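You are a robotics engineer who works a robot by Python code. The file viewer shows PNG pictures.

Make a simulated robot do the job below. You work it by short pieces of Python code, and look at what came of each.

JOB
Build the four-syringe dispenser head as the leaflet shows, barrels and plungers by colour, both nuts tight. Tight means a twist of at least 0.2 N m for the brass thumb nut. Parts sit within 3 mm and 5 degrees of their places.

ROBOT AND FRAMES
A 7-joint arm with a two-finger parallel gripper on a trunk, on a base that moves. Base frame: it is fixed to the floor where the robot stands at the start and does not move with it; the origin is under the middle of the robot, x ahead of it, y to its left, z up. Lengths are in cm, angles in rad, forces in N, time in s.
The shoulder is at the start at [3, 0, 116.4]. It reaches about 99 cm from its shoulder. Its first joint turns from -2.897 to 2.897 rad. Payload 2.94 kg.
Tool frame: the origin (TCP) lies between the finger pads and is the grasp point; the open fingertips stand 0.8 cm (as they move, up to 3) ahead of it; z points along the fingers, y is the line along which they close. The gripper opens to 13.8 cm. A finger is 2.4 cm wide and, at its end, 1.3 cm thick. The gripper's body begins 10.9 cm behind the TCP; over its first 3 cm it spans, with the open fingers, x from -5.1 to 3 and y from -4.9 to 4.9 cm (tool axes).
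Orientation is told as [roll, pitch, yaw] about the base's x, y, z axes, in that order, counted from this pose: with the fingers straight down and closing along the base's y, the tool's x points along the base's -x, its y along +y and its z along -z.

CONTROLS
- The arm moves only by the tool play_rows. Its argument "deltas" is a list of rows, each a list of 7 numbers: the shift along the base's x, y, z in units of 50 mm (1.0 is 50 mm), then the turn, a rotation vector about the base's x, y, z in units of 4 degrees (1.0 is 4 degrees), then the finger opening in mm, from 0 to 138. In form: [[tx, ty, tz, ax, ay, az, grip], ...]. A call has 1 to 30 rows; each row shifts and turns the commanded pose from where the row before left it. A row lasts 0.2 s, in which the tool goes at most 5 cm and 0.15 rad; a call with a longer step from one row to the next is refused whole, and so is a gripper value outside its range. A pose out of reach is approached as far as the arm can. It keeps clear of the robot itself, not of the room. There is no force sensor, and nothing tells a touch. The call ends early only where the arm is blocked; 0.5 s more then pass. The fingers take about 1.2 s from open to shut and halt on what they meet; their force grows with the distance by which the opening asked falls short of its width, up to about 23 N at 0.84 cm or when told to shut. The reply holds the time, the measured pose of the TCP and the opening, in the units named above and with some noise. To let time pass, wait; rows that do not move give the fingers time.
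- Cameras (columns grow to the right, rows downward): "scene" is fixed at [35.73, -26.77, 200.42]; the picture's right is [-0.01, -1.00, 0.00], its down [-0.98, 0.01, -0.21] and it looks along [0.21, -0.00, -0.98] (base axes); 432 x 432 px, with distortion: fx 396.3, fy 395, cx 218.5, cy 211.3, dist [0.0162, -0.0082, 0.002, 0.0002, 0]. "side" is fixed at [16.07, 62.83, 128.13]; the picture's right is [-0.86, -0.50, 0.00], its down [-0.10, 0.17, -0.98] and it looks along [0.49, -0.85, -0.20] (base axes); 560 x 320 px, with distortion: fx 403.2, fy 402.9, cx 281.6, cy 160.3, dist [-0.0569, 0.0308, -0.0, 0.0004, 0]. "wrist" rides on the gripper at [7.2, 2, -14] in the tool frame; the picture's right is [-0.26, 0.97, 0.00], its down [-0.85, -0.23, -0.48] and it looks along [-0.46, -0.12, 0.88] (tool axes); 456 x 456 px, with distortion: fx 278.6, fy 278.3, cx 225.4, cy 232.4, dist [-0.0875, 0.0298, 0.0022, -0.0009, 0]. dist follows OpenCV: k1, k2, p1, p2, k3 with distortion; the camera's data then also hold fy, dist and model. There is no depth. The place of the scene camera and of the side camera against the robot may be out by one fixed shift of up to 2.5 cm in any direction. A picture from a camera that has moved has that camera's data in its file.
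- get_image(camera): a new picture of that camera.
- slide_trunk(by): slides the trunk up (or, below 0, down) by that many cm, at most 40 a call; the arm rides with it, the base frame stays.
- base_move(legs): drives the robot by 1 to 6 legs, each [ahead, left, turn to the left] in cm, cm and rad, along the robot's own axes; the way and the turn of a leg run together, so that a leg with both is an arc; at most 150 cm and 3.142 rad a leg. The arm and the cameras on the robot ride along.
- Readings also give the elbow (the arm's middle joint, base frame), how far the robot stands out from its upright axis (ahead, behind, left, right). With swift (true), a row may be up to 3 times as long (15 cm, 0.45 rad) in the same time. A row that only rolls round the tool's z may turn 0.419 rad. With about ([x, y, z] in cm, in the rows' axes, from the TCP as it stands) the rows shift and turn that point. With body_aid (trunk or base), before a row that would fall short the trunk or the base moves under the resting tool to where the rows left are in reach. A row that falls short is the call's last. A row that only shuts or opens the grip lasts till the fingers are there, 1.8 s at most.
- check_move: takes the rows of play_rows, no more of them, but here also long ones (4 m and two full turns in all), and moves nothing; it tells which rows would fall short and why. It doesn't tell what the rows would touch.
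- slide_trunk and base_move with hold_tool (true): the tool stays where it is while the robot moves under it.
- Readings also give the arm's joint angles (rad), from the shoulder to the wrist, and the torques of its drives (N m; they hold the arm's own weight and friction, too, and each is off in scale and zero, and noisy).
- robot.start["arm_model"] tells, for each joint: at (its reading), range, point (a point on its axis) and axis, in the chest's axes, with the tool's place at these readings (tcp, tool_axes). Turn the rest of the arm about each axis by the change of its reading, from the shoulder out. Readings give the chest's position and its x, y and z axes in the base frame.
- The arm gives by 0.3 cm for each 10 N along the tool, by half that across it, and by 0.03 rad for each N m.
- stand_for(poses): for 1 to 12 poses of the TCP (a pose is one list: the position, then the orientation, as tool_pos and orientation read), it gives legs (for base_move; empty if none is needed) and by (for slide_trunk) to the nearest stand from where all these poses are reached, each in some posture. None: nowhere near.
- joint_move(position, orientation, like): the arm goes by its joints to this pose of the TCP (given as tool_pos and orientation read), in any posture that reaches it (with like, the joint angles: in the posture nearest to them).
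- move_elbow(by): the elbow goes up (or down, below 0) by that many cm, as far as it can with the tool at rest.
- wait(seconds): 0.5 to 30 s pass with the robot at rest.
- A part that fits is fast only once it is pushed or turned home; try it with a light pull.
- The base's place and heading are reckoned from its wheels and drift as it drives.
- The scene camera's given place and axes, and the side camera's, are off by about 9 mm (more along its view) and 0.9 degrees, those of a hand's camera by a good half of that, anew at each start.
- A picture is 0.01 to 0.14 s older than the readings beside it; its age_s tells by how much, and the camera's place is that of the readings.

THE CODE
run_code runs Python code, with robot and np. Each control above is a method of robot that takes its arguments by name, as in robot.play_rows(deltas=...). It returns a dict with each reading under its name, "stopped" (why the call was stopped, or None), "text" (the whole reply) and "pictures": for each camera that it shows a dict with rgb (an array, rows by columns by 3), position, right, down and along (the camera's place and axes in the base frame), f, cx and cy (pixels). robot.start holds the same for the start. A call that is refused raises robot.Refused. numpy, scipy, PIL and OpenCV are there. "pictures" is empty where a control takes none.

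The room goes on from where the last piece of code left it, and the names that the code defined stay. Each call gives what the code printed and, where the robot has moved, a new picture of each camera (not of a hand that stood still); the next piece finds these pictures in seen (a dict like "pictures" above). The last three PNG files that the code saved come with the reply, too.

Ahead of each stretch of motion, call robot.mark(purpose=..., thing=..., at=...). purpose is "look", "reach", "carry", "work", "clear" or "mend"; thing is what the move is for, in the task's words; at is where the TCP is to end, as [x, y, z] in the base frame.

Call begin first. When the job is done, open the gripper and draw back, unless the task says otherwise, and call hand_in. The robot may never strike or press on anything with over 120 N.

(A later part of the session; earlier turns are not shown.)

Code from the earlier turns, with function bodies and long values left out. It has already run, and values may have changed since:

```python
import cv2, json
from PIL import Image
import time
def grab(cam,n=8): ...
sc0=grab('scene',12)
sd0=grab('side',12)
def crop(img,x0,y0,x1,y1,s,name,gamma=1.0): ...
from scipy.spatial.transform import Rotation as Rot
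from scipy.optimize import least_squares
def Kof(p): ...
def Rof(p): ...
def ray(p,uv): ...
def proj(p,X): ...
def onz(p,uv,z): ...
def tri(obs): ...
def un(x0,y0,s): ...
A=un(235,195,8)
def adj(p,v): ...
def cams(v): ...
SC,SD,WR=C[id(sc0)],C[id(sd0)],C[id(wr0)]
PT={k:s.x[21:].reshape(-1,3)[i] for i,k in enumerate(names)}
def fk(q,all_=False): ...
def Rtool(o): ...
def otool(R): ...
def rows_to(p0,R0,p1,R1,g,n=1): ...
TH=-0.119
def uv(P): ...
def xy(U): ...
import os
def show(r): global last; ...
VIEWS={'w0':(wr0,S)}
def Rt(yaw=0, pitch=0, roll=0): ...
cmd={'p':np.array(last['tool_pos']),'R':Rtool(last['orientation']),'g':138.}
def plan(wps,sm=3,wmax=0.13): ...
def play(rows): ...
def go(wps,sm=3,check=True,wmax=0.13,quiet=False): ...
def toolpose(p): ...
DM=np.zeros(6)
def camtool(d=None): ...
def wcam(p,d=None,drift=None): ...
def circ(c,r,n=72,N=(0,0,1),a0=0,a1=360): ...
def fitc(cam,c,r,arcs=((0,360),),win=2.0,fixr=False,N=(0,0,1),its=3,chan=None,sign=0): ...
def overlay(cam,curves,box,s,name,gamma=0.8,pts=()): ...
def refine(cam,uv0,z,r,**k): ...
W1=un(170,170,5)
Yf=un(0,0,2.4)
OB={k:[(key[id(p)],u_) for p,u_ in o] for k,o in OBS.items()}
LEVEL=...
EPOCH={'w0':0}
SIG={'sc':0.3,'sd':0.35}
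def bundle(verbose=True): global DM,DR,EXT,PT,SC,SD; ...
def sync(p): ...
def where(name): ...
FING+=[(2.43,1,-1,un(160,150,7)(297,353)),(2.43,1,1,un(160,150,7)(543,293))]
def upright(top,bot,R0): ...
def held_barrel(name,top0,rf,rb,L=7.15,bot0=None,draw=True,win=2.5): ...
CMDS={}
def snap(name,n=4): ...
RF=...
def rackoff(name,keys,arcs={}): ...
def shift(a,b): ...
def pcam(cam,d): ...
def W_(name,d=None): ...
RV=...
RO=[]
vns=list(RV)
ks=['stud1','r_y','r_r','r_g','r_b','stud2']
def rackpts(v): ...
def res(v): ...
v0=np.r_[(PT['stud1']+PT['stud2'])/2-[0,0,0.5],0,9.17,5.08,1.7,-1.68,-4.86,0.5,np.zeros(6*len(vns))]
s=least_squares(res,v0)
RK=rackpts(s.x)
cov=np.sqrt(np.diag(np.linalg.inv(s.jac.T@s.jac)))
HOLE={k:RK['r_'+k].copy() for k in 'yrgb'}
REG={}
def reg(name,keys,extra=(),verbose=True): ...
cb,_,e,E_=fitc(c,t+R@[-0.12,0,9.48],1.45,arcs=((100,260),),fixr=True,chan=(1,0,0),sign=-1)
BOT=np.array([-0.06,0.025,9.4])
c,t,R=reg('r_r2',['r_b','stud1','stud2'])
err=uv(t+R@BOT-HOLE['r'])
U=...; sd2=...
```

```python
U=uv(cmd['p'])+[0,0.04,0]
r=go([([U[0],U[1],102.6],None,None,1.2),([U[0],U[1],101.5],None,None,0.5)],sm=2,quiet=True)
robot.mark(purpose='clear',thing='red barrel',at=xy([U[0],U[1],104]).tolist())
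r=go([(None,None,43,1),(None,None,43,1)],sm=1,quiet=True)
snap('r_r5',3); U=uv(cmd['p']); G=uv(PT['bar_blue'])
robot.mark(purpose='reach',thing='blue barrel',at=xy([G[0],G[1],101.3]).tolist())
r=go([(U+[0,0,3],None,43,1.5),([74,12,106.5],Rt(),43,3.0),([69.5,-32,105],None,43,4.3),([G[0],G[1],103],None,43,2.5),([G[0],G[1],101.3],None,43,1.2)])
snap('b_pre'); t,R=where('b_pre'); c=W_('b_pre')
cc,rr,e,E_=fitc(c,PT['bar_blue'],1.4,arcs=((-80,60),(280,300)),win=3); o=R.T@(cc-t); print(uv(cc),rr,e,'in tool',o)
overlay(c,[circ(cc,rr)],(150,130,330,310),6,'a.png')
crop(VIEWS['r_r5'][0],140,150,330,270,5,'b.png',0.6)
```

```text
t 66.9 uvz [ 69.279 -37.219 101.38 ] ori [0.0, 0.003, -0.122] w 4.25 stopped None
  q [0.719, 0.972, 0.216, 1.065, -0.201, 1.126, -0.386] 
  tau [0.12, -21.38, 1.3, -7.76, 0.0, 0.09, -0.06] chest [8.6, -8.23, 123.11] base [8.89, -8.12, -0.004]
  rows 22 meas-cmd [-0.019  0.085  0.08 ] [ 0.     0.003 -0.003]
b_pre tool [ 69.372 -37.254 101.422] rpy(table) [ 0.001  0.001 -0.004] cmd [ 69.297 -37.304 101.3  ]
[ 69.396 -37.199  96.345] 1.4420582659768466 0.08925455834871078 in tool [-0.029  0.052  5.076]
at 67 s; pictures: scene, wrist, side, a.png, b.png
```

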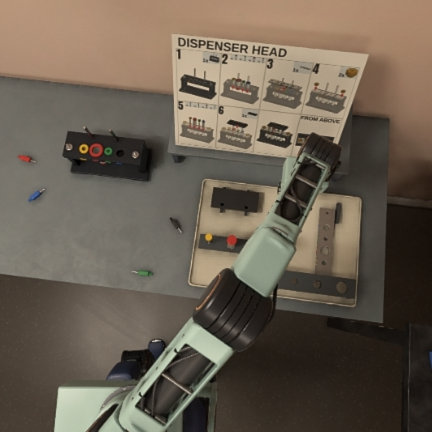

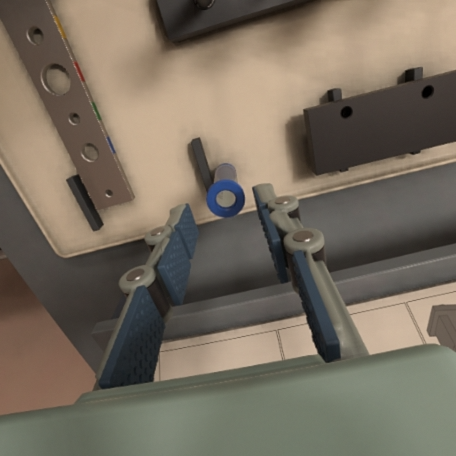

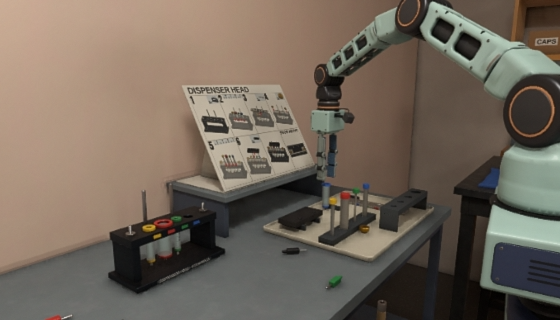

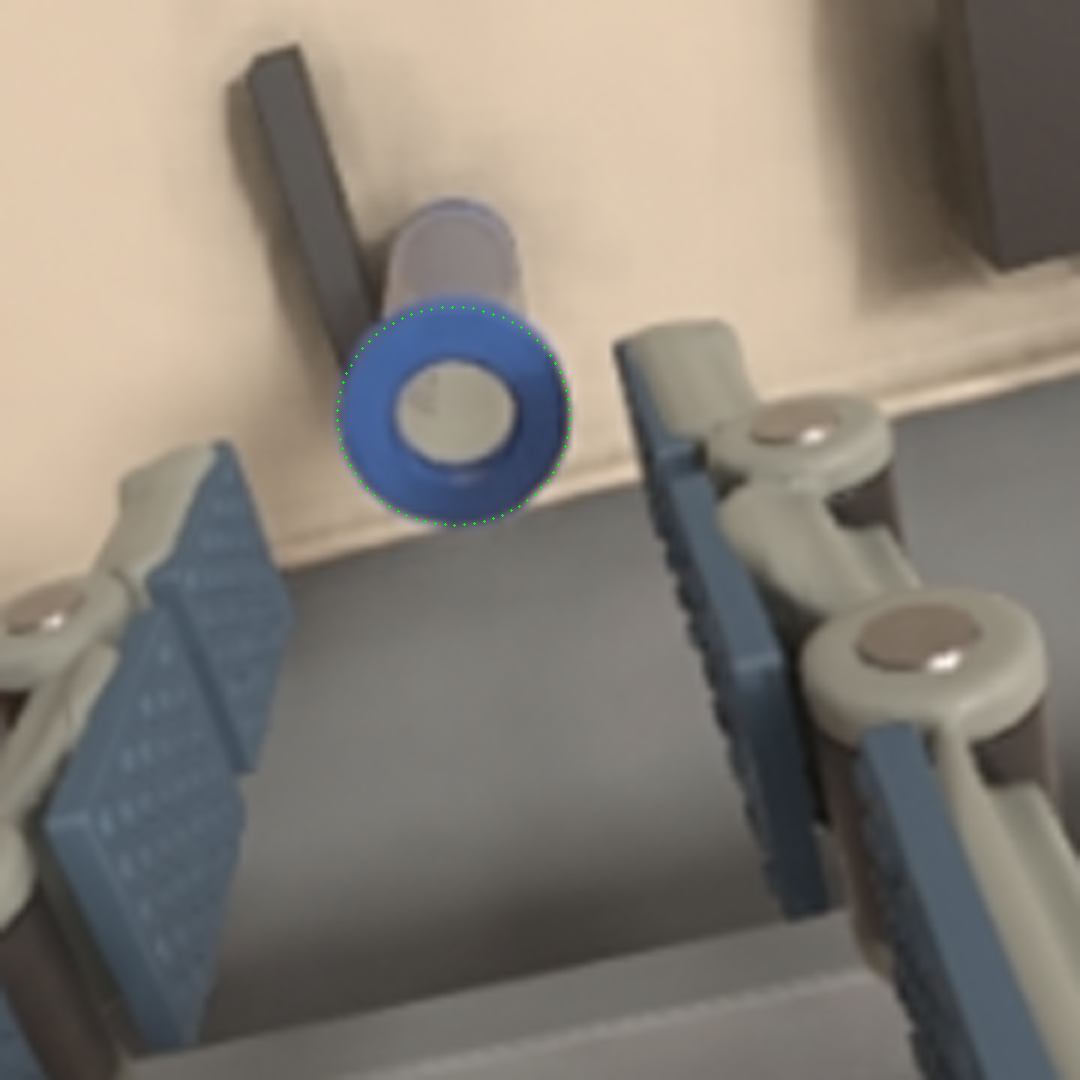

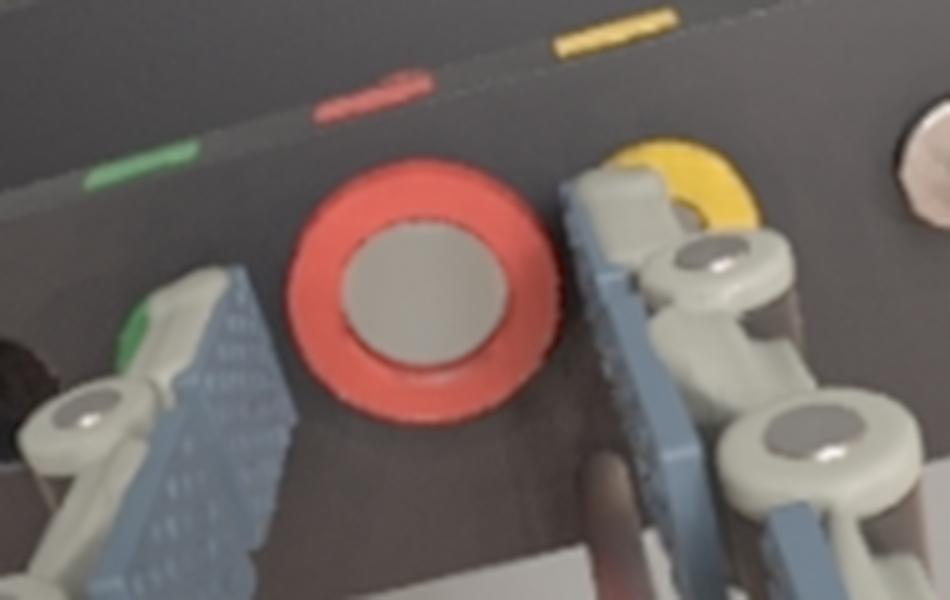

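```python
U=uv(cmd['p'])
robot.mark(purpose='reach',thing='blue barrel',at=xy([G[0],G[1],98.7]).tolist())
r=go([([U[0],U[1]+0.08,98.7],None,38,1.0)],sm=2,quiet=True)
snap('b_at',3); t,R=where('b_at'); c=W_('b_at')
cc,rr,e,E_=fitc(c,PT['bar_blue'],1.44,arcs=((-80,60),(280,300)),win=2.5); o=R.T@(cc-t); print(uv(cc),rr,e,'in tool',o)
if abs(o[1])<0.2 and abs(o[0])<0.4:
    U=uv(cmd['p'])
    r=go([(U+[0,o[1]+0.04,0],None,32,1),(None,None,29,1),(None,None,22,1),(None,None,22,1)],sm=1,quiet=True); print(r['gripper_width'])
    if 2.6<r['gripper_width']<3.05:
        H=uv(HOLE['b'])
        robot.mark(purpose='carry',thing='blue barrel',at=xy([H[0],H[1],101.5]).tolist())
        r=go([(U+[0,0.15,1.8],None,None,1.0),([69.3,-36,107],None,None,2.5),([69.6,-30,111.5],None,None,3.5),([74,4,111.7],Rt(),None,4.0),([H[0],H[1]-0.1,109.8],None,None,2.2)])
        snap('b_r1'); c,t,R=reg('b_r1',['stud1','stud2'])
        cf,_,e1,_=fitc(c,t+R@[o[0],-0.05,2.28],1.43,arcs=((-60,60),(290,300)),fixr=True); top=R.T@(cf-t); print('top',top,e1)
        for ch in (None,(0,0,1)):
            cb,_,e,E_=fitc(c,t+R@(top+[0,0,7.15]),1.04,arcs=((100,260),),fixr=True,chan=ch,sign=-1,win=3); print(ch,R.T@(cb-t),round(e,2),'err',uv(cb-HOLE['b']))
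        overlay(c,[circ(cb,1.04),circ(HOLE['b'],1.06),circ(cf,1.43)],(185,150,265,240),12,'a.png',0.6,pts=E_)
        sd2=grab('side',6)
        overlay(dict(SD,f32=sd2['f32']),[circ(cb,1.04,36),circ(cf,1.43,36),circ(HOLE['b'],1.06,36)],(160,160,215,230),14,'b.png',0.7)
```

```text
b_at tool [ 69.294 -37.191  98.74 ] rpy(table) [ 0.001  0.004 -0.003] cmd [ 69.297 -37.224  98.7  ]
[ 69.314 -37.194  96.345] 1.4536417414316323 0.09069069538574852 in tool [-0.029 -0.004  2.395]
2.83
t 74.6 uvz [ 75.47   9.89 109.64] ori [0.0, 0.003, -0.122] w 2.83 stopped None
  q [-0.016, 0.92, 0.283, 0.93, -0.23, 1.323, 0.372] 
  tau [0.35, -22.3, 1.68, -7.68, 0.13, -0.06, -0.06] chest [8.7, -8.29, 123.24] base [8.89, -8.12, -0.004]
  rows 22 meas-cmd [-0.042 -0.217 -0.16 ] [ 0.     0.003 -0.003]
b_r1 reg [-0.038  0.033 -0.012] [ 0.  0. -0.] px 0.021 true [ 75.434  10.086 109.789] true-cmd [-0.078 -0.021 -0.011] rpy [ 0.001  0.004 -0.003]
top [ 0.028 -0.045  2.28 ] 0.09101810053403371
None [-0.043 -0.023  9.43 ] 0.19 err [-0.072 -0.133  2.425]
(0, 0, 1) [-0.025 -0.011  9.43 ] 0.15 err [-0.09  -0.121  2.425]
at 75 s; pictures: scene, wrist, side, a.png, b.png
```

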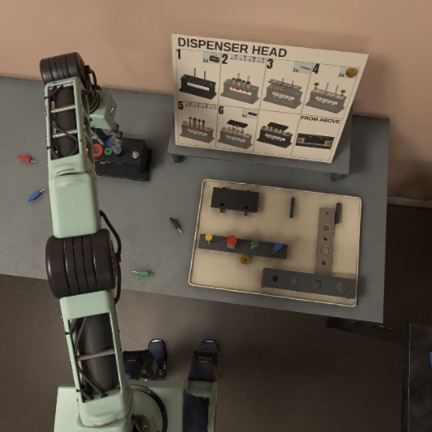

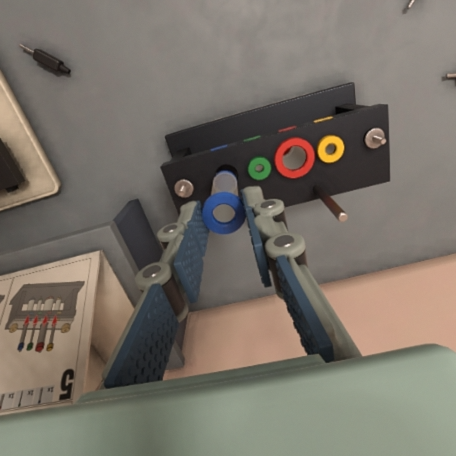

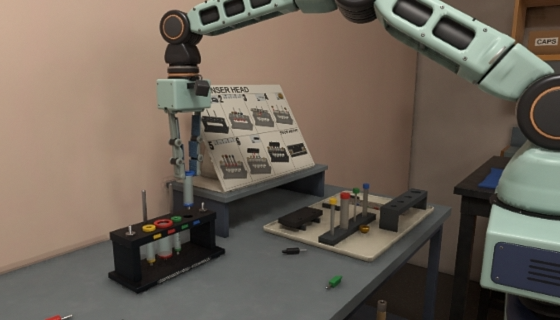

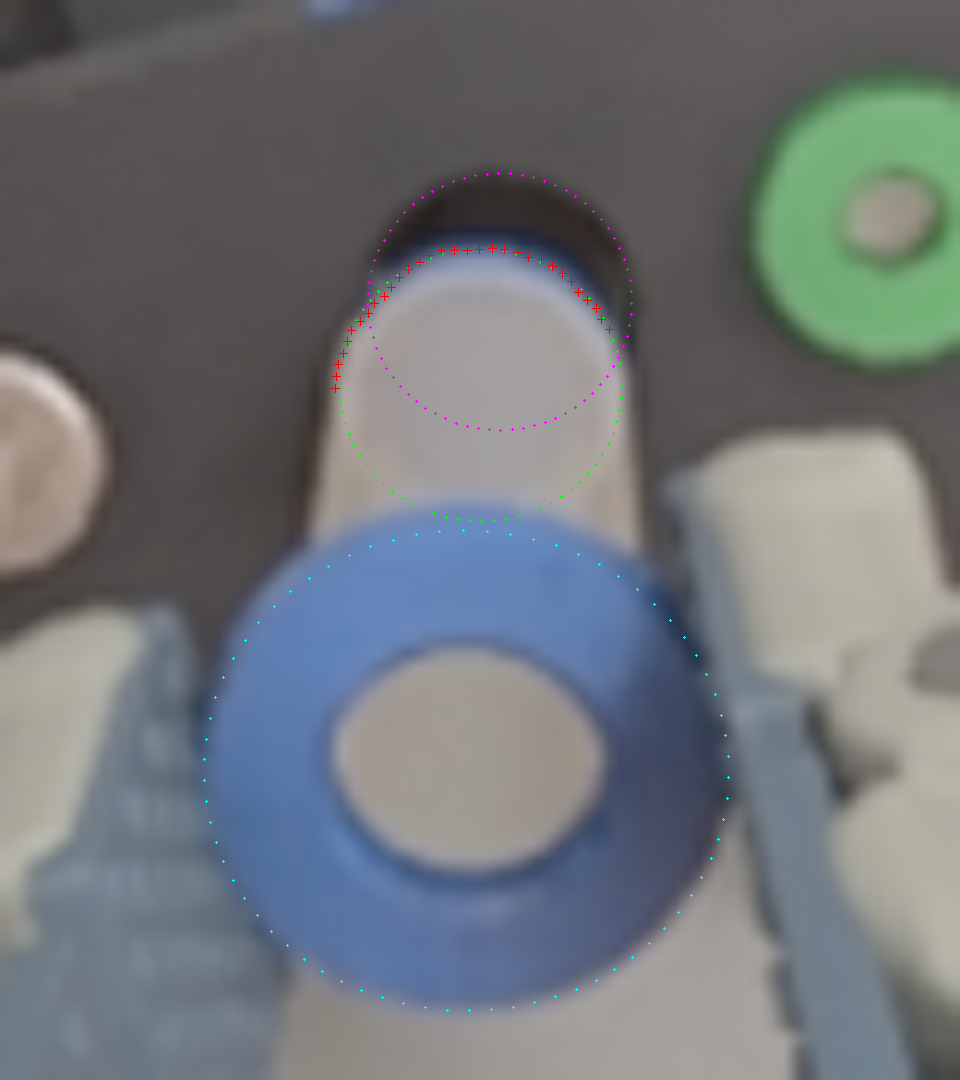

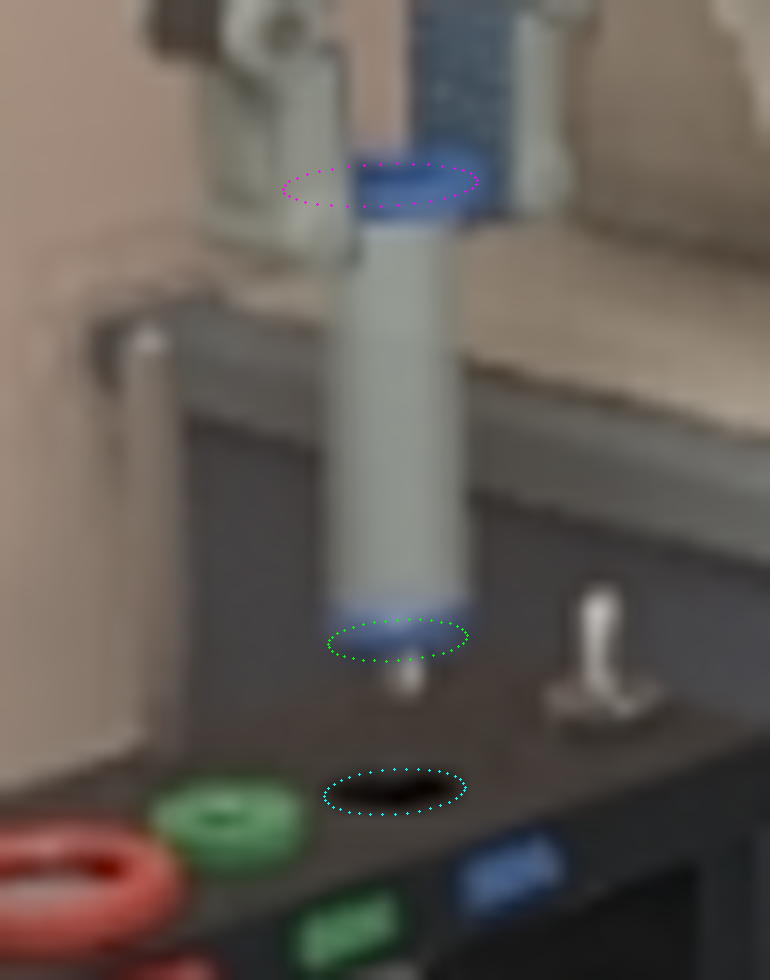

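```python
BOT=np.array([-0.015,-0.01,9.38])
U=uv(cmd['p'])
r=go([(U+[0.04,0.13,-2.05],None,None,0.7)],sm=2,quiet=True)
snap('b_r2'); c,t,R=reg('b_r2',['stud1','stud2']); err=uv(t+R@BOT-HOLE['b']); print('err',err)
overlay(c,[circ(t+R@BOT,1.03),circ(HOLE['b'],1.06)],(195,150,255,200),16,'a.png',0.6)
if np.hypot(*err[:2])<0.12:
    U=uv(cmd['p'])
    r=go([(U+[-err[0],-err[1],-0.2],None,None,0.3),(U+[-err[0],-err[1],-1.4],None,None,0.3)],sm=2)
    snap('b_r3'); reg('b_r3',['stud1','stud2'])
    print('flange shift px',shift(VIEWS['b_r2'][0]['f32'][195:235,205:243],VIEWS['b_r3'][0]['f32'][195:235,205:243]))
    sd2=grab('side',4); crop(sd2,145,165,225,265,9,'b.png',0.7)
```

```text
b_r2 reg [-0.042 -0.005 -0.002] [ 0.     0.    -0.001] px 0.042 true [ 75.535  10.173 107.825] true-cmd [-0.016 -0.064  0.075] rpy [ 0.001  0.002 -0.003]
err [ 0.022 -0.037  0.511]
t 77.4 uvz [ 75.552  10.131 106.41 ] ori [-0.002, 0.003, -0.125] w 2.83 stopped None
  q [-0.023, 0.953, 0.272, 0.963, -0.236, 1.255, 0.38] 
  tau [-1.59, -21.73, 2.34, -7.64, 0.54, -0.06, 0.06] chest [8.7, -8.3, 123.24] base [8.89, -8.12, -0.004]
  rows 6 meas-cmd [ 0.022 -0.143  0.06 ] [-0.002  0.003 -0.006]
b_r3 reg [-0.079  0.062  0.04 ] [ 0.  0. -0.] px 0.0405 true [ 75.543  10.243 106.411] true-cmd [ 0.013 -0.031  0.061] rpy [-0.003  0.002 -0.005]
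flange shift px (array([0.42, 0.49], dtype=float32), 0.811)
at 77 s; pictures: scene, wrist, side, a.png, b.png
```

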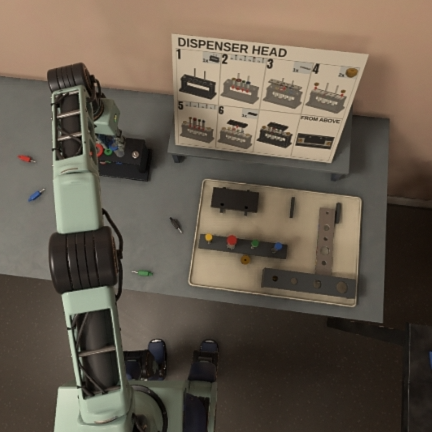

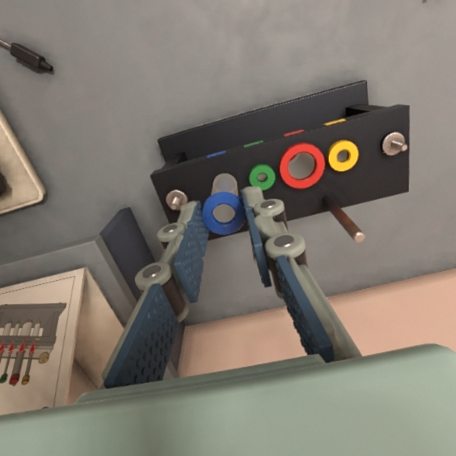

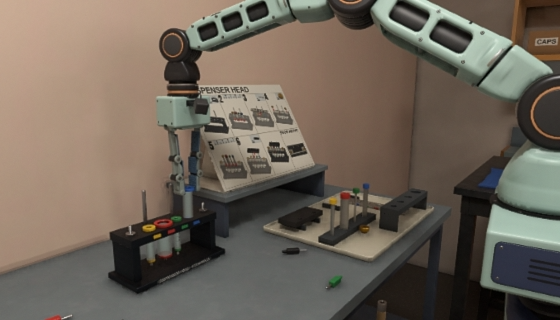

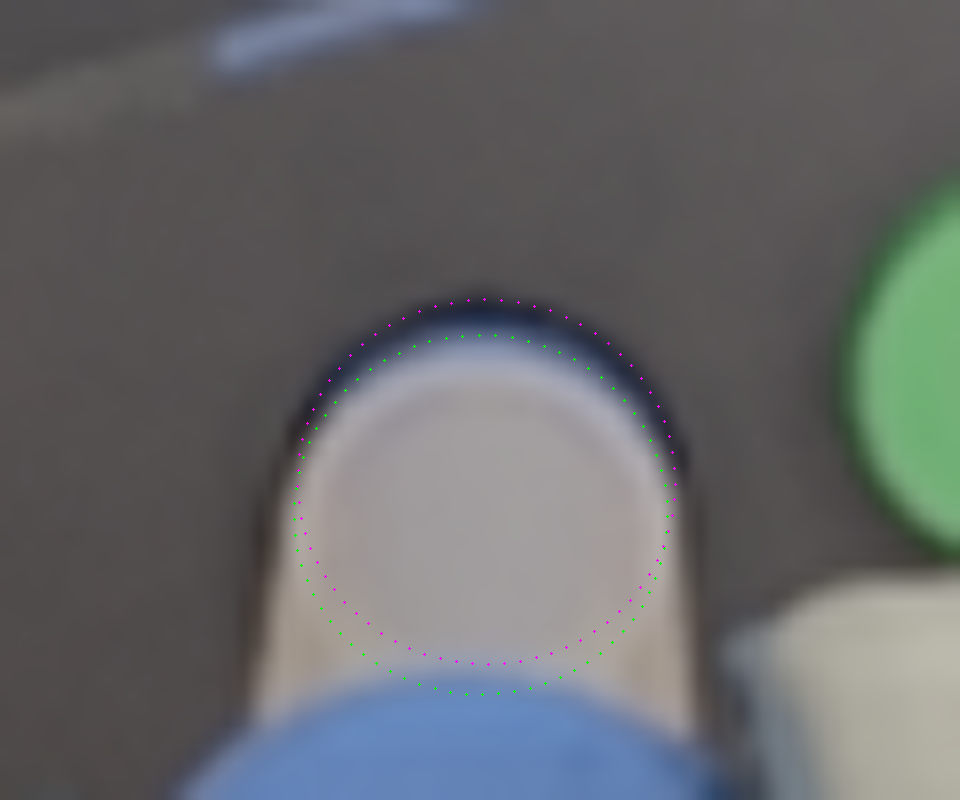

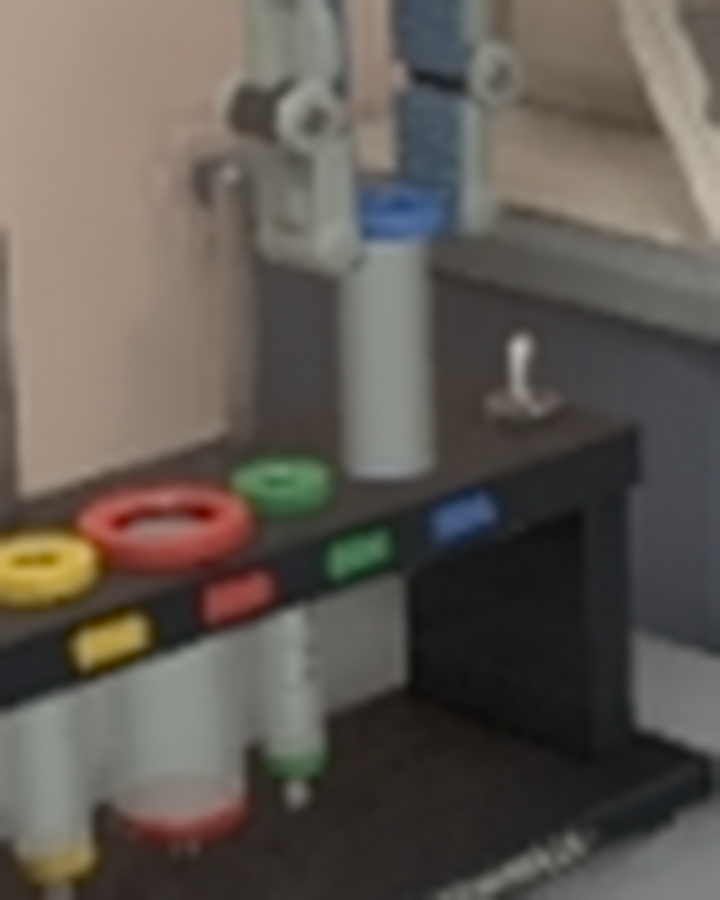

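```python
U=uv(cmd['p'])+[0,-0.06,0]
r=go([([U[0],U[1],105.8],None,None,0.6),([U[0],U[1],102.6],None,None,1.1),([U[0],U[1],101.55],None,None,0.5)],sm=2)
robot.mark(purpose='clear',thing='blue barrel',at=xy([U[0],U[1],104]).tolist())
r=go([(None,None,35,1),(None,None,35,1)],sm=1,quiet=True)
snap('b_r5',3)
crop(VIEWS['b_r5'][0],140,130,400,270,4.5,'a.png',0.6)
sd2=grab('side',4); crop(sd2,105,185,225,295,8,'b.png',0.7)
crop(VIEWS['r_pre'][0],200,0,400,240,4.5,'c.png',0.8)
```

```text
t 79.3 uvz [ 75.474  10.192 101.31 ] ori [-0.001, 0.004, -0.122] w 2.83 stopped None
  q [-0.023, 1.005, 0.26, 1.005, -0.239, 1.161, 0.384] 
  tau [-0.5, -21.84, 2.64, -6.82, 0.54, 0.05, -0.03] chest [8.7, -8.29, 123.24] base [8.89, -8.12, -0.004]
  rows 8 meas-cmd [-0.056 -0.022 -0.24 ] [-0.001  0.004 -0.003]
at 80 s; pictures: scene, wrist, side, a.png, b.png, c.png
```

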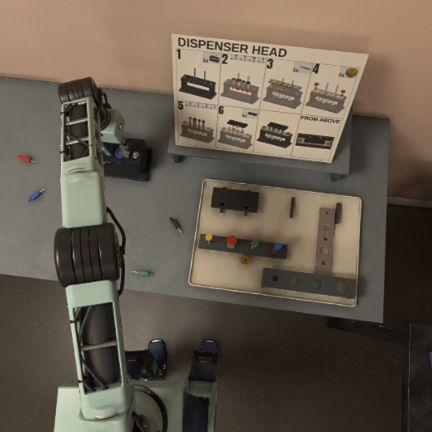

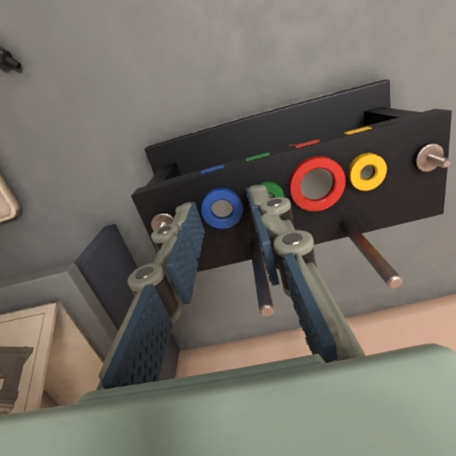

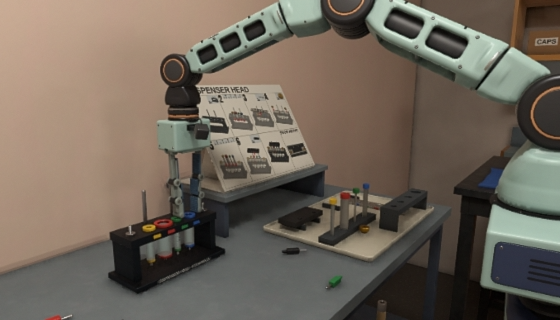

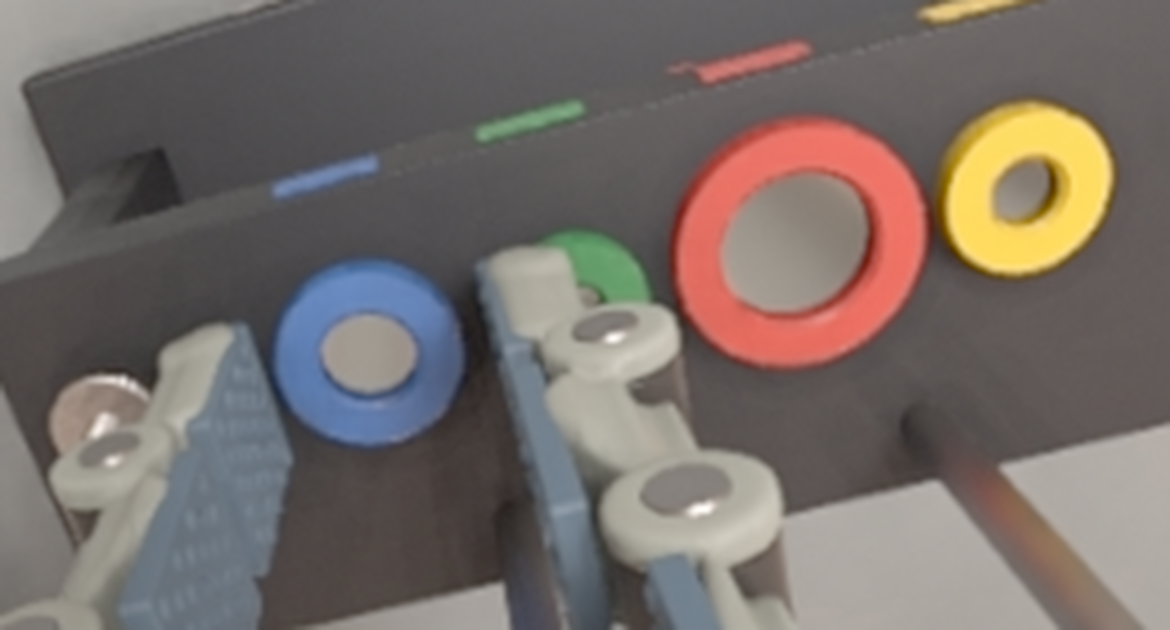

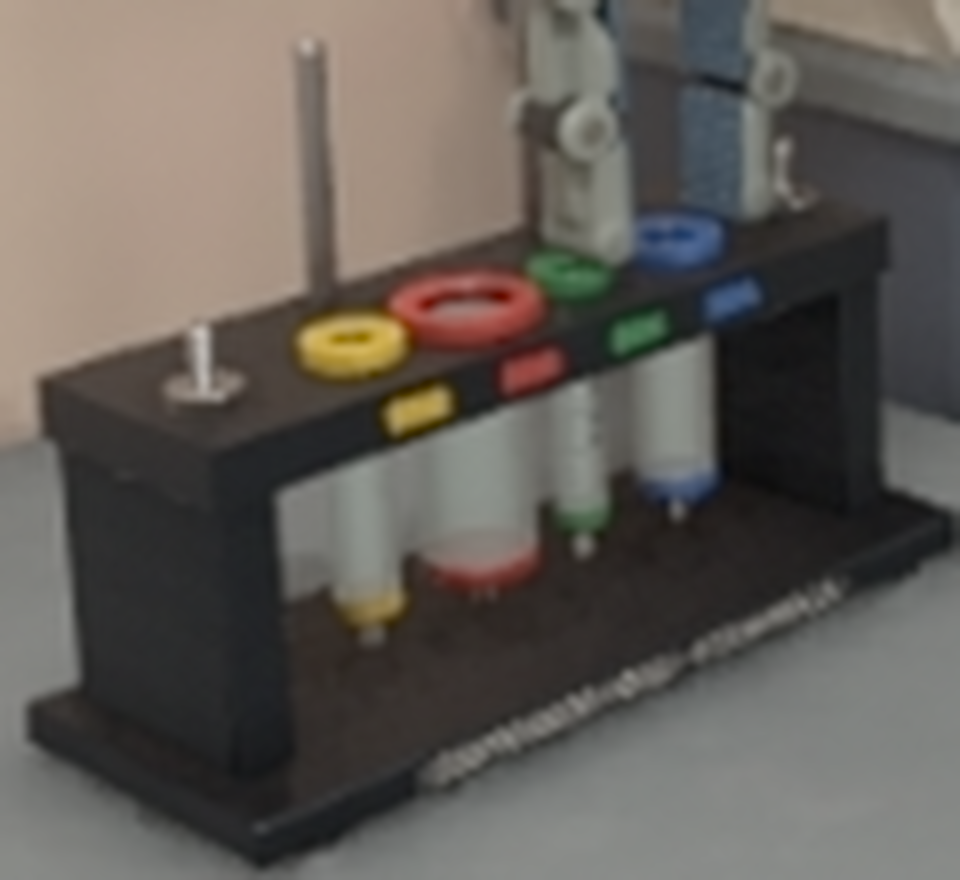

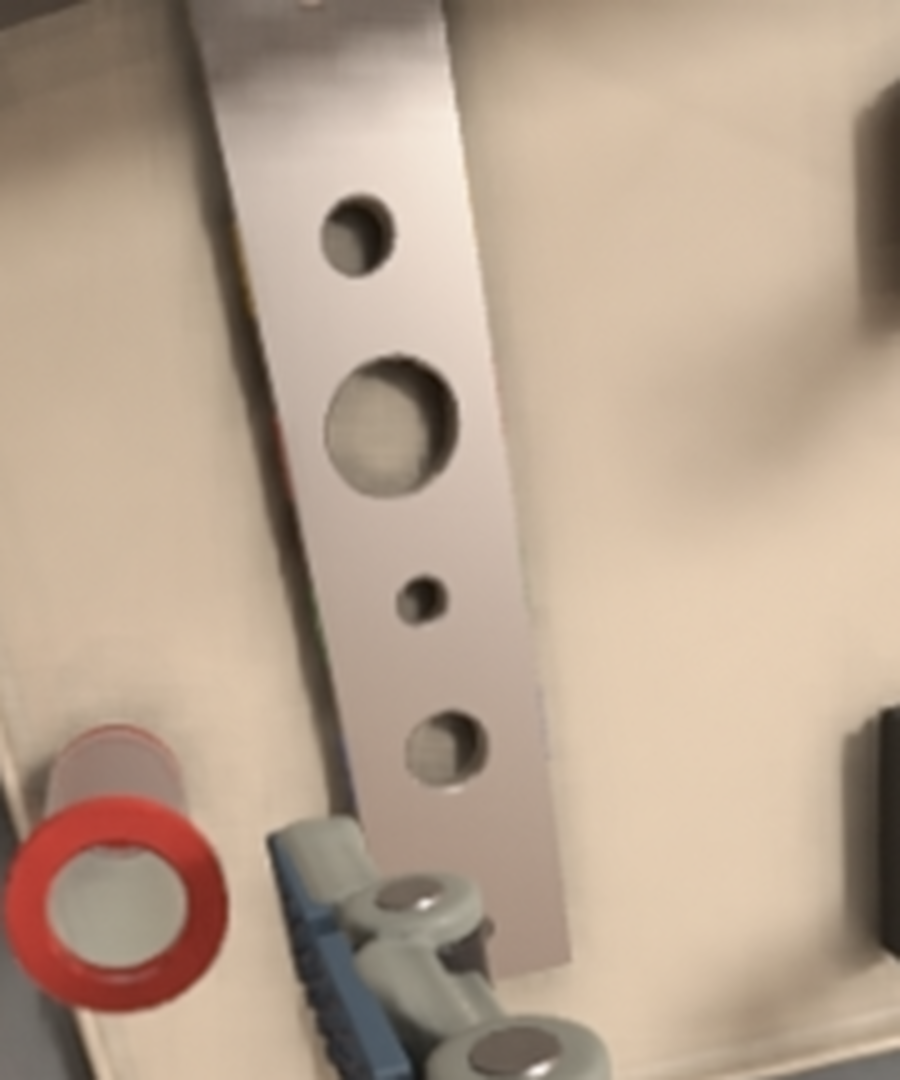

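```python
CR={'cp_y':0.62,'cp_r':1.22,'cp_g':0.43,'cp_b':0.8,'cp_end':0.33,'h4':1.4,'h3':1.1,'h2':0.93,'pp_h1':0.42,'pp_h2':0.42}
VIS={'y_pre':['cp_y','h4','h3','h2'],'y_at':['cp_y','cp_r','h4','h3'],'y_grip':['cp_y','cp_r','cp_g','cp_b','h4','h3'],'g_pre':['cp_y','cp_r','cp_g','h4'],'g_at':['cp_y','cp_r','cp_g','h4'],
     'r_pre':['cp_y','cp_r','cp_g','cp_b'],'r_at':['cp_y','cp_r','cp_g','cp_b'],'b_pre':['cp_y','cp_r','cp_g','cp_b','cp_end','pp_h1','pp_h2'],'b_at':['cp_y','cp_r','cp_g','cp_b','cp_end','pp_h2']}
NO=[]; tiles=[]
for vn,ks in VIS.items():
    c=W_(vn)
    for k in ks:
        cc,rr,e,E_=fitc(c,PT[k],CR[k],win=2.0); u_=proj(c,cc)[0]
        if 12<u_[0]<444 and 12<u_[1]<444:
            NO.append((vn,k,u_,rr,e))
            hw=int(max(12,CR[k]*16)); x0,y0=int(u_[0])-hw,int(u_[1])-hw
            if x0>=0 and y0>=0:
                overlay(c,[circ(cc,rr,36)],(x0,y0,x0+2*hw,y0+2*hw),150/(2*hw),'t.png',0.7); im=np.array(Image.open('t.png'))
                im=cv2.resize(im,(150,150)); cv2.putText(im,f'{len(NO)-1} {vn} {k}',(2,12),0,0.4,(255,255,0)); cv2.putText(im,f'{rr:.2f} {e:.2f}',(2,145),0,0.4,(255,255,0)); tiles.append(im)
while len(tiles)%8: tiles.append(np.zeros((150,150,3),np.uint8))
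os.remove('t.png')
Image.fromarray(np.vstack([np.hstack(tiles[i:i+8]) for i in range(0,len(tiles),8)])).save('a.png')
crop(VIEWS['b_pre'][0],0,0,220,250,5,'b.png',0.7)
```

```text
at 80 s; pictures: a.png, b.png
```

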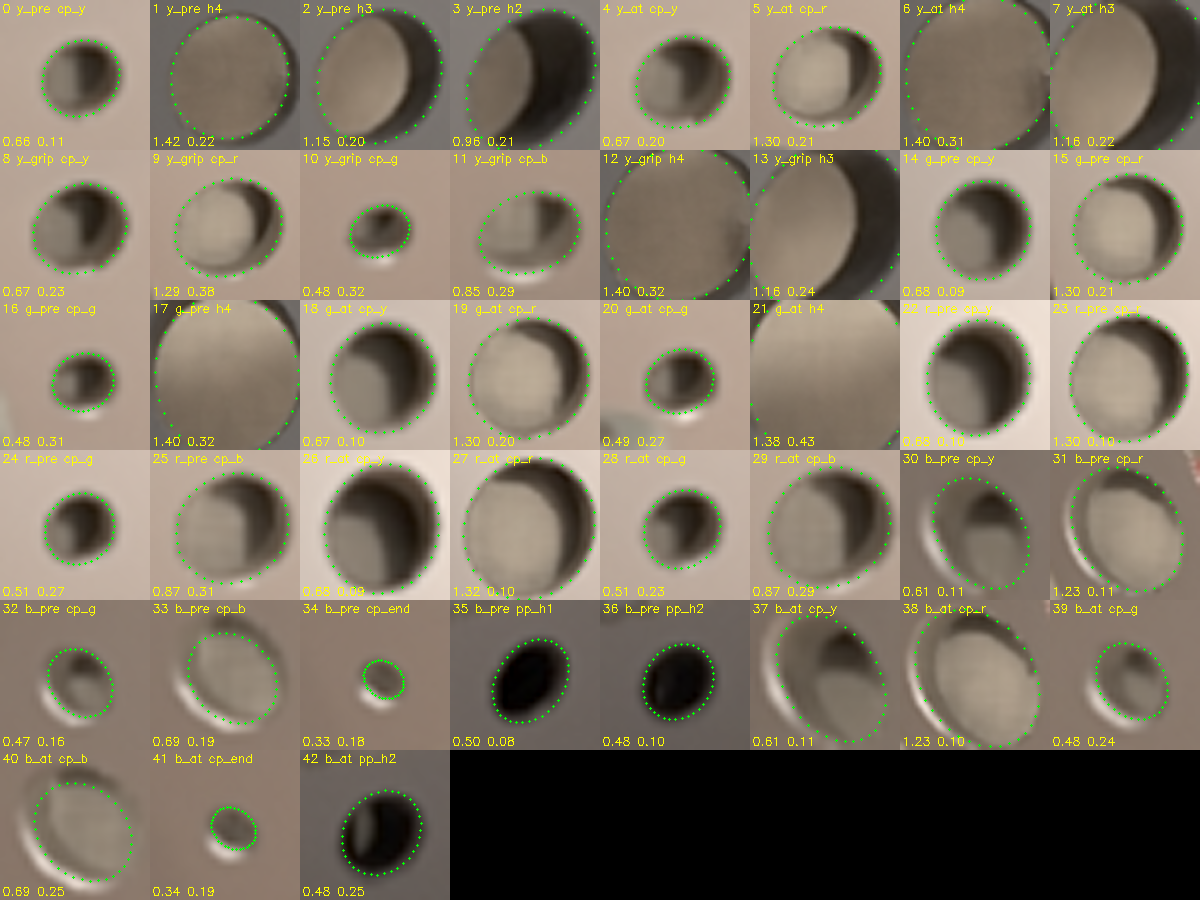

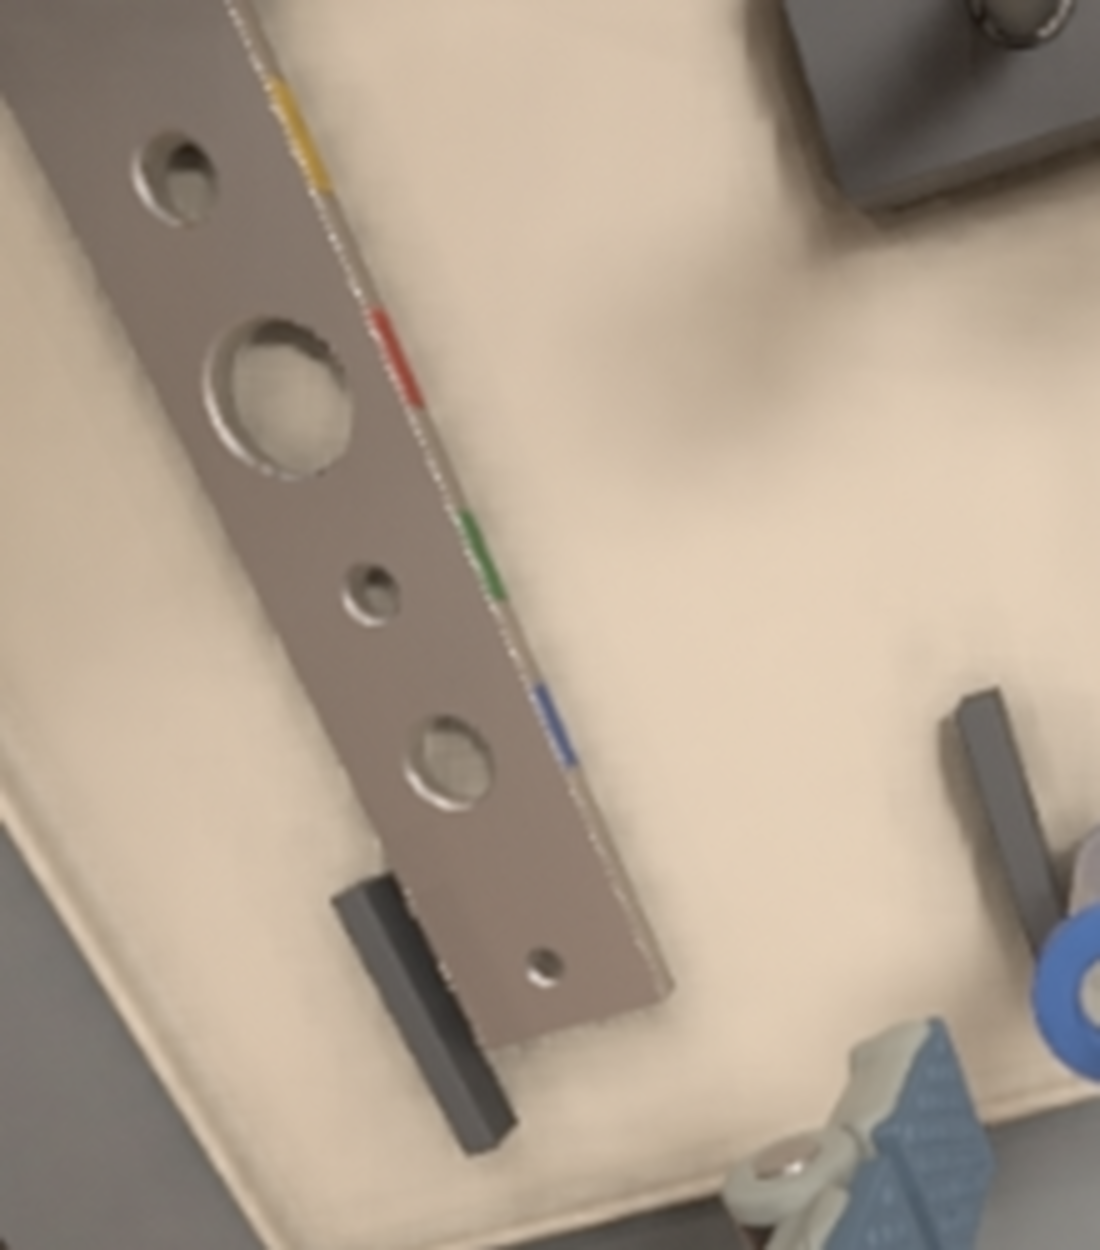

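```python
Bp=un(0,0,5); Rp=un(200,0,4.5)
OB2={k:[(v_,np.array(u_)) for v_,u_ in o if not (k in RK and v_=='y_r1')] for k,o in OB.items()}
for vn,k,u_ in RO: OB2[k].append((vn,u_))
for i,(vn,k,u_,rr,e) in enumerate(NO):
    if k.startswith('cp') and not vn.startswith('b_') and vn!='y_pre' or k.startswith('pp') or (k=='h3' and vn!='y_pre'): OB2[k].append((vn,u_))
for k,u_ in dict(cp_y=Bp(175,178),cp_r=Bp(278,398),cp_g=Bp(372,594),cp_b=Bp(450,762),cp_end=Bp(545,966)).items(): OB2[k].append(('b_pre',np.array(u_)))
for vn,k,r_ in (('y_at','bar_yellow',1.23),('g_pre','bar_green',1.07),('g_at','bar_green',1.07),('r_pre','bar_red',1.85),('r_at','bar_red',1.85),('b_pre','bar_blue',1.44),('b_at','bar_blue',1.44),('y_at','bar_red',1.85),('g_pre','bar_blue',1.44)):
    c=W_(vn); cc,rr,e,_=fitc(c,PT[k],r_,arcs=((-80,60),(280,300)),win=2.5); OB2[k].append((vn,proj(c,cc)[0]))
OB2['cp_fl']=[('b_pre',np.array(Bp(663,1000))),('r_pre',np.array(Rp(572,961))),('w1',np.array(W1(384,608))),('sc',np.array(A(680,101)))]
LEVEL[5].append('cp_fl')
from scipy.sparse import lil_matrix
def bundle2(show_=()):
    global DM,SC,SD,PT,VD,EXT
    names=list(OB2); ws=sorted({f[0] for f in FING if f[0]<13}); eps=sorted(set(EPOCH.values()))
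    vs=sorted({vk for o in OB2.values() for vk,_ in o}-{'sc','sd'})
    n1=22+len(ws); n2=n1+3*len(eps); nb=n2+6*len(vs)
    IDX={vk:([i for i,k in enumerate(names) for kk,u_ in OB2[k] if kk==vk],np.array([u_ for k in names for kk,u_ in OB2[k] if kk==vk])) for vk in vs+['sc','sd']}
    TP={k:toolpose(VIEWS[k][0]) for k in vs}
    def cams(v):
        C={'sc':adj(sc0,v[0:6]+np.r_[v[18:21],0,0,0]),'sd':adj(sd0,v[6:12]+np.r_[v[18:21],0,0,0])}
        ct=camtool(v[12:18]); Rc=Rof(ct); Rd=Rot.from_rotvec(v[n2:nb].reshape(-1,6)[:,3:]).as_matrix()
        for j,k in enumerate(vs):
            t,R=TP[k]
            if k in EPOCH:
                dr=v[n1+3*eps.index(EPOCH[k]):][:3]; Rz=Rot.from_euler('z',dr[2]).as_matrix(); t=Rz@t+[dr[0],dr[1],0]; R=Rz@R
            t=t+v[n2+6*j:n2+6*j+3]; R=Rd[j]@R; q=dict(ct); q['position']=t+R@ct['position']; q['right'],q['down'],q['along']=Rc@R.T; C[k]=q
        return C
    def res(v,lab=None):
        C=cams(v); X=v[nb:].reshape(-1,3); r=[]
        for vk,c in C.items():
            e=proj(c,X[IDX[vk][0]])-IDX[vk][1]; r.append(e.ravel()/SIG.get(vk,0.3))
            if lab is not None: lab+=[(vk,names[i],ee) for i,ee in zip(IDX[vk][0],e)]
        ct=camtool(v[12:18])
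        e=proj(ct,[[sx*v[21],sy*w_/2,0.8 if w_>13 else v[22+ws.index(w_)]] for w_,sx,sy,u_ in FING])-np.array([f[3] for f in FING]); r.append(e.ravel()/0.7)
        r+=[v[0:3]/0.7,v[3:6]/0.010,v[6:9]/0.7,v[9:12]/0.010,v[12:15]/0.35,v[15:18]/0.006,v[18:21]/1.2,[(v[21]-1.2)/0.03]]
        r.append((v[n1:n2].reshape(-1,3)/[0.5,0.5,0.008]).ravel()); r.append((v[n2:nb].reshape(-1,6)/[.06,.06,.06,.001,.001,.001]).ravel())
        for grp in LEVEL:
            z=np.array([X[names.index(k),2] for k in grp if k in names]); r.append((z-z.mean())/0.03)
        return np.concatenate(r)
    X0=[PT[k] if k in PT else tri([({'sc':SC,'sd':SD}[vk] if vk in('sc','sd') else W_(vk),u_) for vk,u_ in OB2[k]])[0] for k in names]
    v0=np.zeros(nb); v0[21]=1.2; v0[22:n1]=2.8; v0[12:18]=DM
    s=least_squares(res,np.r_[v0,np.ravel(X0)],loss='soft_l1',f_scale=2,x_scale='jac',max_nfev=12)
    v=s.x; C=cams(v); cov=np.sqrt(np.diag(np.linalg.inv(s.jac.T@s.jac)))
    out=dict(SC=C['sc'],SD=C['sd'],DM=v[12:18].copy(),PT={k:v[nb:].reshape(-1,3)[i] for i,k in enumerate(names)},C={k:dict(C[k],f32=VIEWS[k][0]['f32']) for k in vs},DR={e:v[n1+3*j:n1+3*j+3] for j,e in enumerate(eps)})
    print('DM',out['DM'].round(4),'+-',cov[12:18].round(4),'ext',dict(zip(ws,v[22:n1].round(2))),'drift',out['DR'],'rms',np.sqrt(np.mean(s.fun**2)).round(2))
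    lab=[]; res(v,lab); print([(a,b,e.round(1).tolist()) for a,b,e in lab if np.abs(e).max()>0.7])
    for i,k in enumerate(names):
        if not show_ or any(k.startswith(a) for a in show_): print(k,uv(out['PT'][k]),cov[nb:].reshape(-1,3)[i].round(2))
    return out
t0=time.time(); BU=bundle2(); print(time.time()-t0)
```

```text
DM [-0.015  0.076 -0.259 -0.001  0.009  0.001] +- [0.035 0.03  0.05  0.001 0.001 0.001] ext {2.43: np.float64(2.76), 4.52: np.float64(2.83)} drift {0: array([-0.023,  0.102,  0.001])} rms 1.05
[('sc', 'bar_yellow', [0.0, -0.8]), ('sc', 'r_y', [-0.0, 0.8]), ('sc', 'r_r', [-0.1, 0.8]), ('sc', 'r_g', [-0.1, 0.8]), ('sc', 'r_b', [0.0, 0.8]), ('sc', 'stud1', [-0.1, 0.9]), ('sc', 'tcorner', [-0.0, -0.7]), ('sc', 'rk_fl', [-0.1, 0.9]), ('sc', 'rk_bl', [0.1, 0.8]), ('sd', 'bar_yellow', [-1.0, -0.3]), ('sd', 'pl_yellow', [-0.9, 0.6]), ('sd', 'pl_red', [-1.2, 0.3]), ('sd', 'pl_green', [-1.0, -0.1]), ('sd', 'pl_blue', [-0.8, -0.1]), ('sd', 'nut1', [-1.0, -0.5]), ('sd', 'h1', [-1.3, -0.2]), ('sd', 'h2', [-1.1, -0.3]), ('sd', 'h3', [-0.9, -0.3]), ('sd', 'h4', [-0.8, -0.1]), ('sd', 'r_y', [1.0, 0.8]), ('sd', 'r_r', [0.7, 1.0]), ('sd', 'r_g', [0.6, 0.8]), ('sd', 'stud1', [1.5, 0.5]), ('sd', 'rk_bl', [1.5, 0.2]), ('g_pre', 'bar_blue', [-2.2, 0.9]), ('r_at', 'cp_b', [0.1, 0.7]), ('y_at', 'bar_red', [-0.5, -1.7]), ('y_at', 'h3', [0.1, 0.8]), ('y_pre', 'bar_blue', [0.8, -0.2])]
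bar_red [ 62.715 -56.244  96.382] [0.05 0.04 0.08]
bar_green [ 57.977 -54.265  96.359] [0.05 0.04 0.08]
bar_yellow [ 51.789 -56.774  96.378] [0.05 0.04 0.08]
bar_blue [ 69.305 -37.223  96.357] [0.05 0.04 0.08]
pl_yellow [ 55.398 -16.996  98.976] [0.09 0.07 0.09]
pl_red [ 55.427 -23.028  98.984] [0.08 0.06 0.08]
pl_green [ 55.4   -28.997  98.965] [0.07 0.05 0.08]
pl_blue [ 55.39  -35.055  98.958] [0.07 0.05 0.08]
nut1 [ 51.797 -27.39   89.864] [0.08 0.06 0.12]
h1 [ 47.39  -35.476  94.167] [0.06 0.05 0.08]
h2 [ 47.393 -40.481  94.176] [0.05 0.05 0.08]
h3 [ 47.375 -46.454  94.199] [0.04 0.04 0.08]
h4 [ 47.311 -52.996  94.168] [0.04 0.04 0.08]
pp_h1 [ 66.37  -19.147  91.285] [0.06 0.06 0.08]
pp_h2 [ 66.264 -25.97   91.286] [0.05 0.04 0.08]
cp_end [ 68.099 -49.201  89.211] [0.06 0.05 0.08]
cp_b [ 63.757 -49.172  89.192] [0.05 0.04 0.07]
cp_g [ 60.495 -49.162  89.208] [0.04 0.04 0.07]
cp_r [ 57.123 -49.141  89.191] [0.04 0.03 0.07]
r_y [75.53  20.127 97.942] [0.05 0.05 0.09]
r_r [75.48  16.772 97.93 ] [0.04 0.03 0.08]
r_g [75.505 13.392 97.935] [0.04 0.04 0.08]
r_b [75.518 10.209 97.939] [0.04 0.04 0.08]
stud1 [75.471 24.212 98.505] [0.04 0.03 0.08]
stud2 [75.526  5.933 98.504] [0.04 0.05 0.08]
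rod1 [ 79.178  18.366 105.189] [0.11 0.08 0.13]
cp_y [ 53.717 -49.142  89.207] [0.04 0.03 0.07]
tcorner [ 39.848 -65.966  88.622] [0.2  0.4  1.09]
rk_fl [72.987 25.719 97.909] [0.05 0.05 0.08]
rk_bl [80.26  25.754 97.922] [0.07 0.05 0.09]
rk_br [80.326  4.303 97.924] [0.06 0.06 0.08]
rk_fr [73.058  4.284 97.912] [0.05 0.06 0.08]
cp_fl [ 69.426 -47.101  89.178] [0.06 0.04 0.08]
9.616444826126099
at 80 s; pictures: none, as the robot has not moved
```

```python
for k in BU['PT']:
    if k not in RK: PT[k]=BU['PT'][k]
c=BU['C']['b_pre']
def line(a,b,n=40): return np.linspace(xy(a),xy(b),n)
cur=[line([52,-47.04,z],[69.43,-47.10,z],50) for z in (89.2,88.7,88.4)]
overlay(c,cur,(50,20,150,215),6,'a.png',0.7)
print('rail left top near', tri([(BU['C']['b_pre'],Bp(997,688)),(BU['C']['y_pre'],Yf(948,569))]) )
# tray height from the stand's foot and the block's corner
for z in (88.3,88.5,88.7): print(z,uv(onz(c,Bp(673,987),z)))
cam=BU['C']['g_pre']; crop(cam,360,60,456,260,5,'b.png',0.7)
crop(BU['C']['b_at'],0,0,260,260,4.4,'c.png',0.7)
```

```text
rail left top near (array([ 60.446, -46.245,  88.601]), [[-0.1, 0.3], [0.2, -0.2]])
88.3 [ 69.459 -47.229  88.3  ]
88.5 [ 69.406 -47.141  88.5  ]
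88.7 [ 69.354 -47.054  88.7  ]
at 80 s; pictures: a.png, b.png, c.png
```

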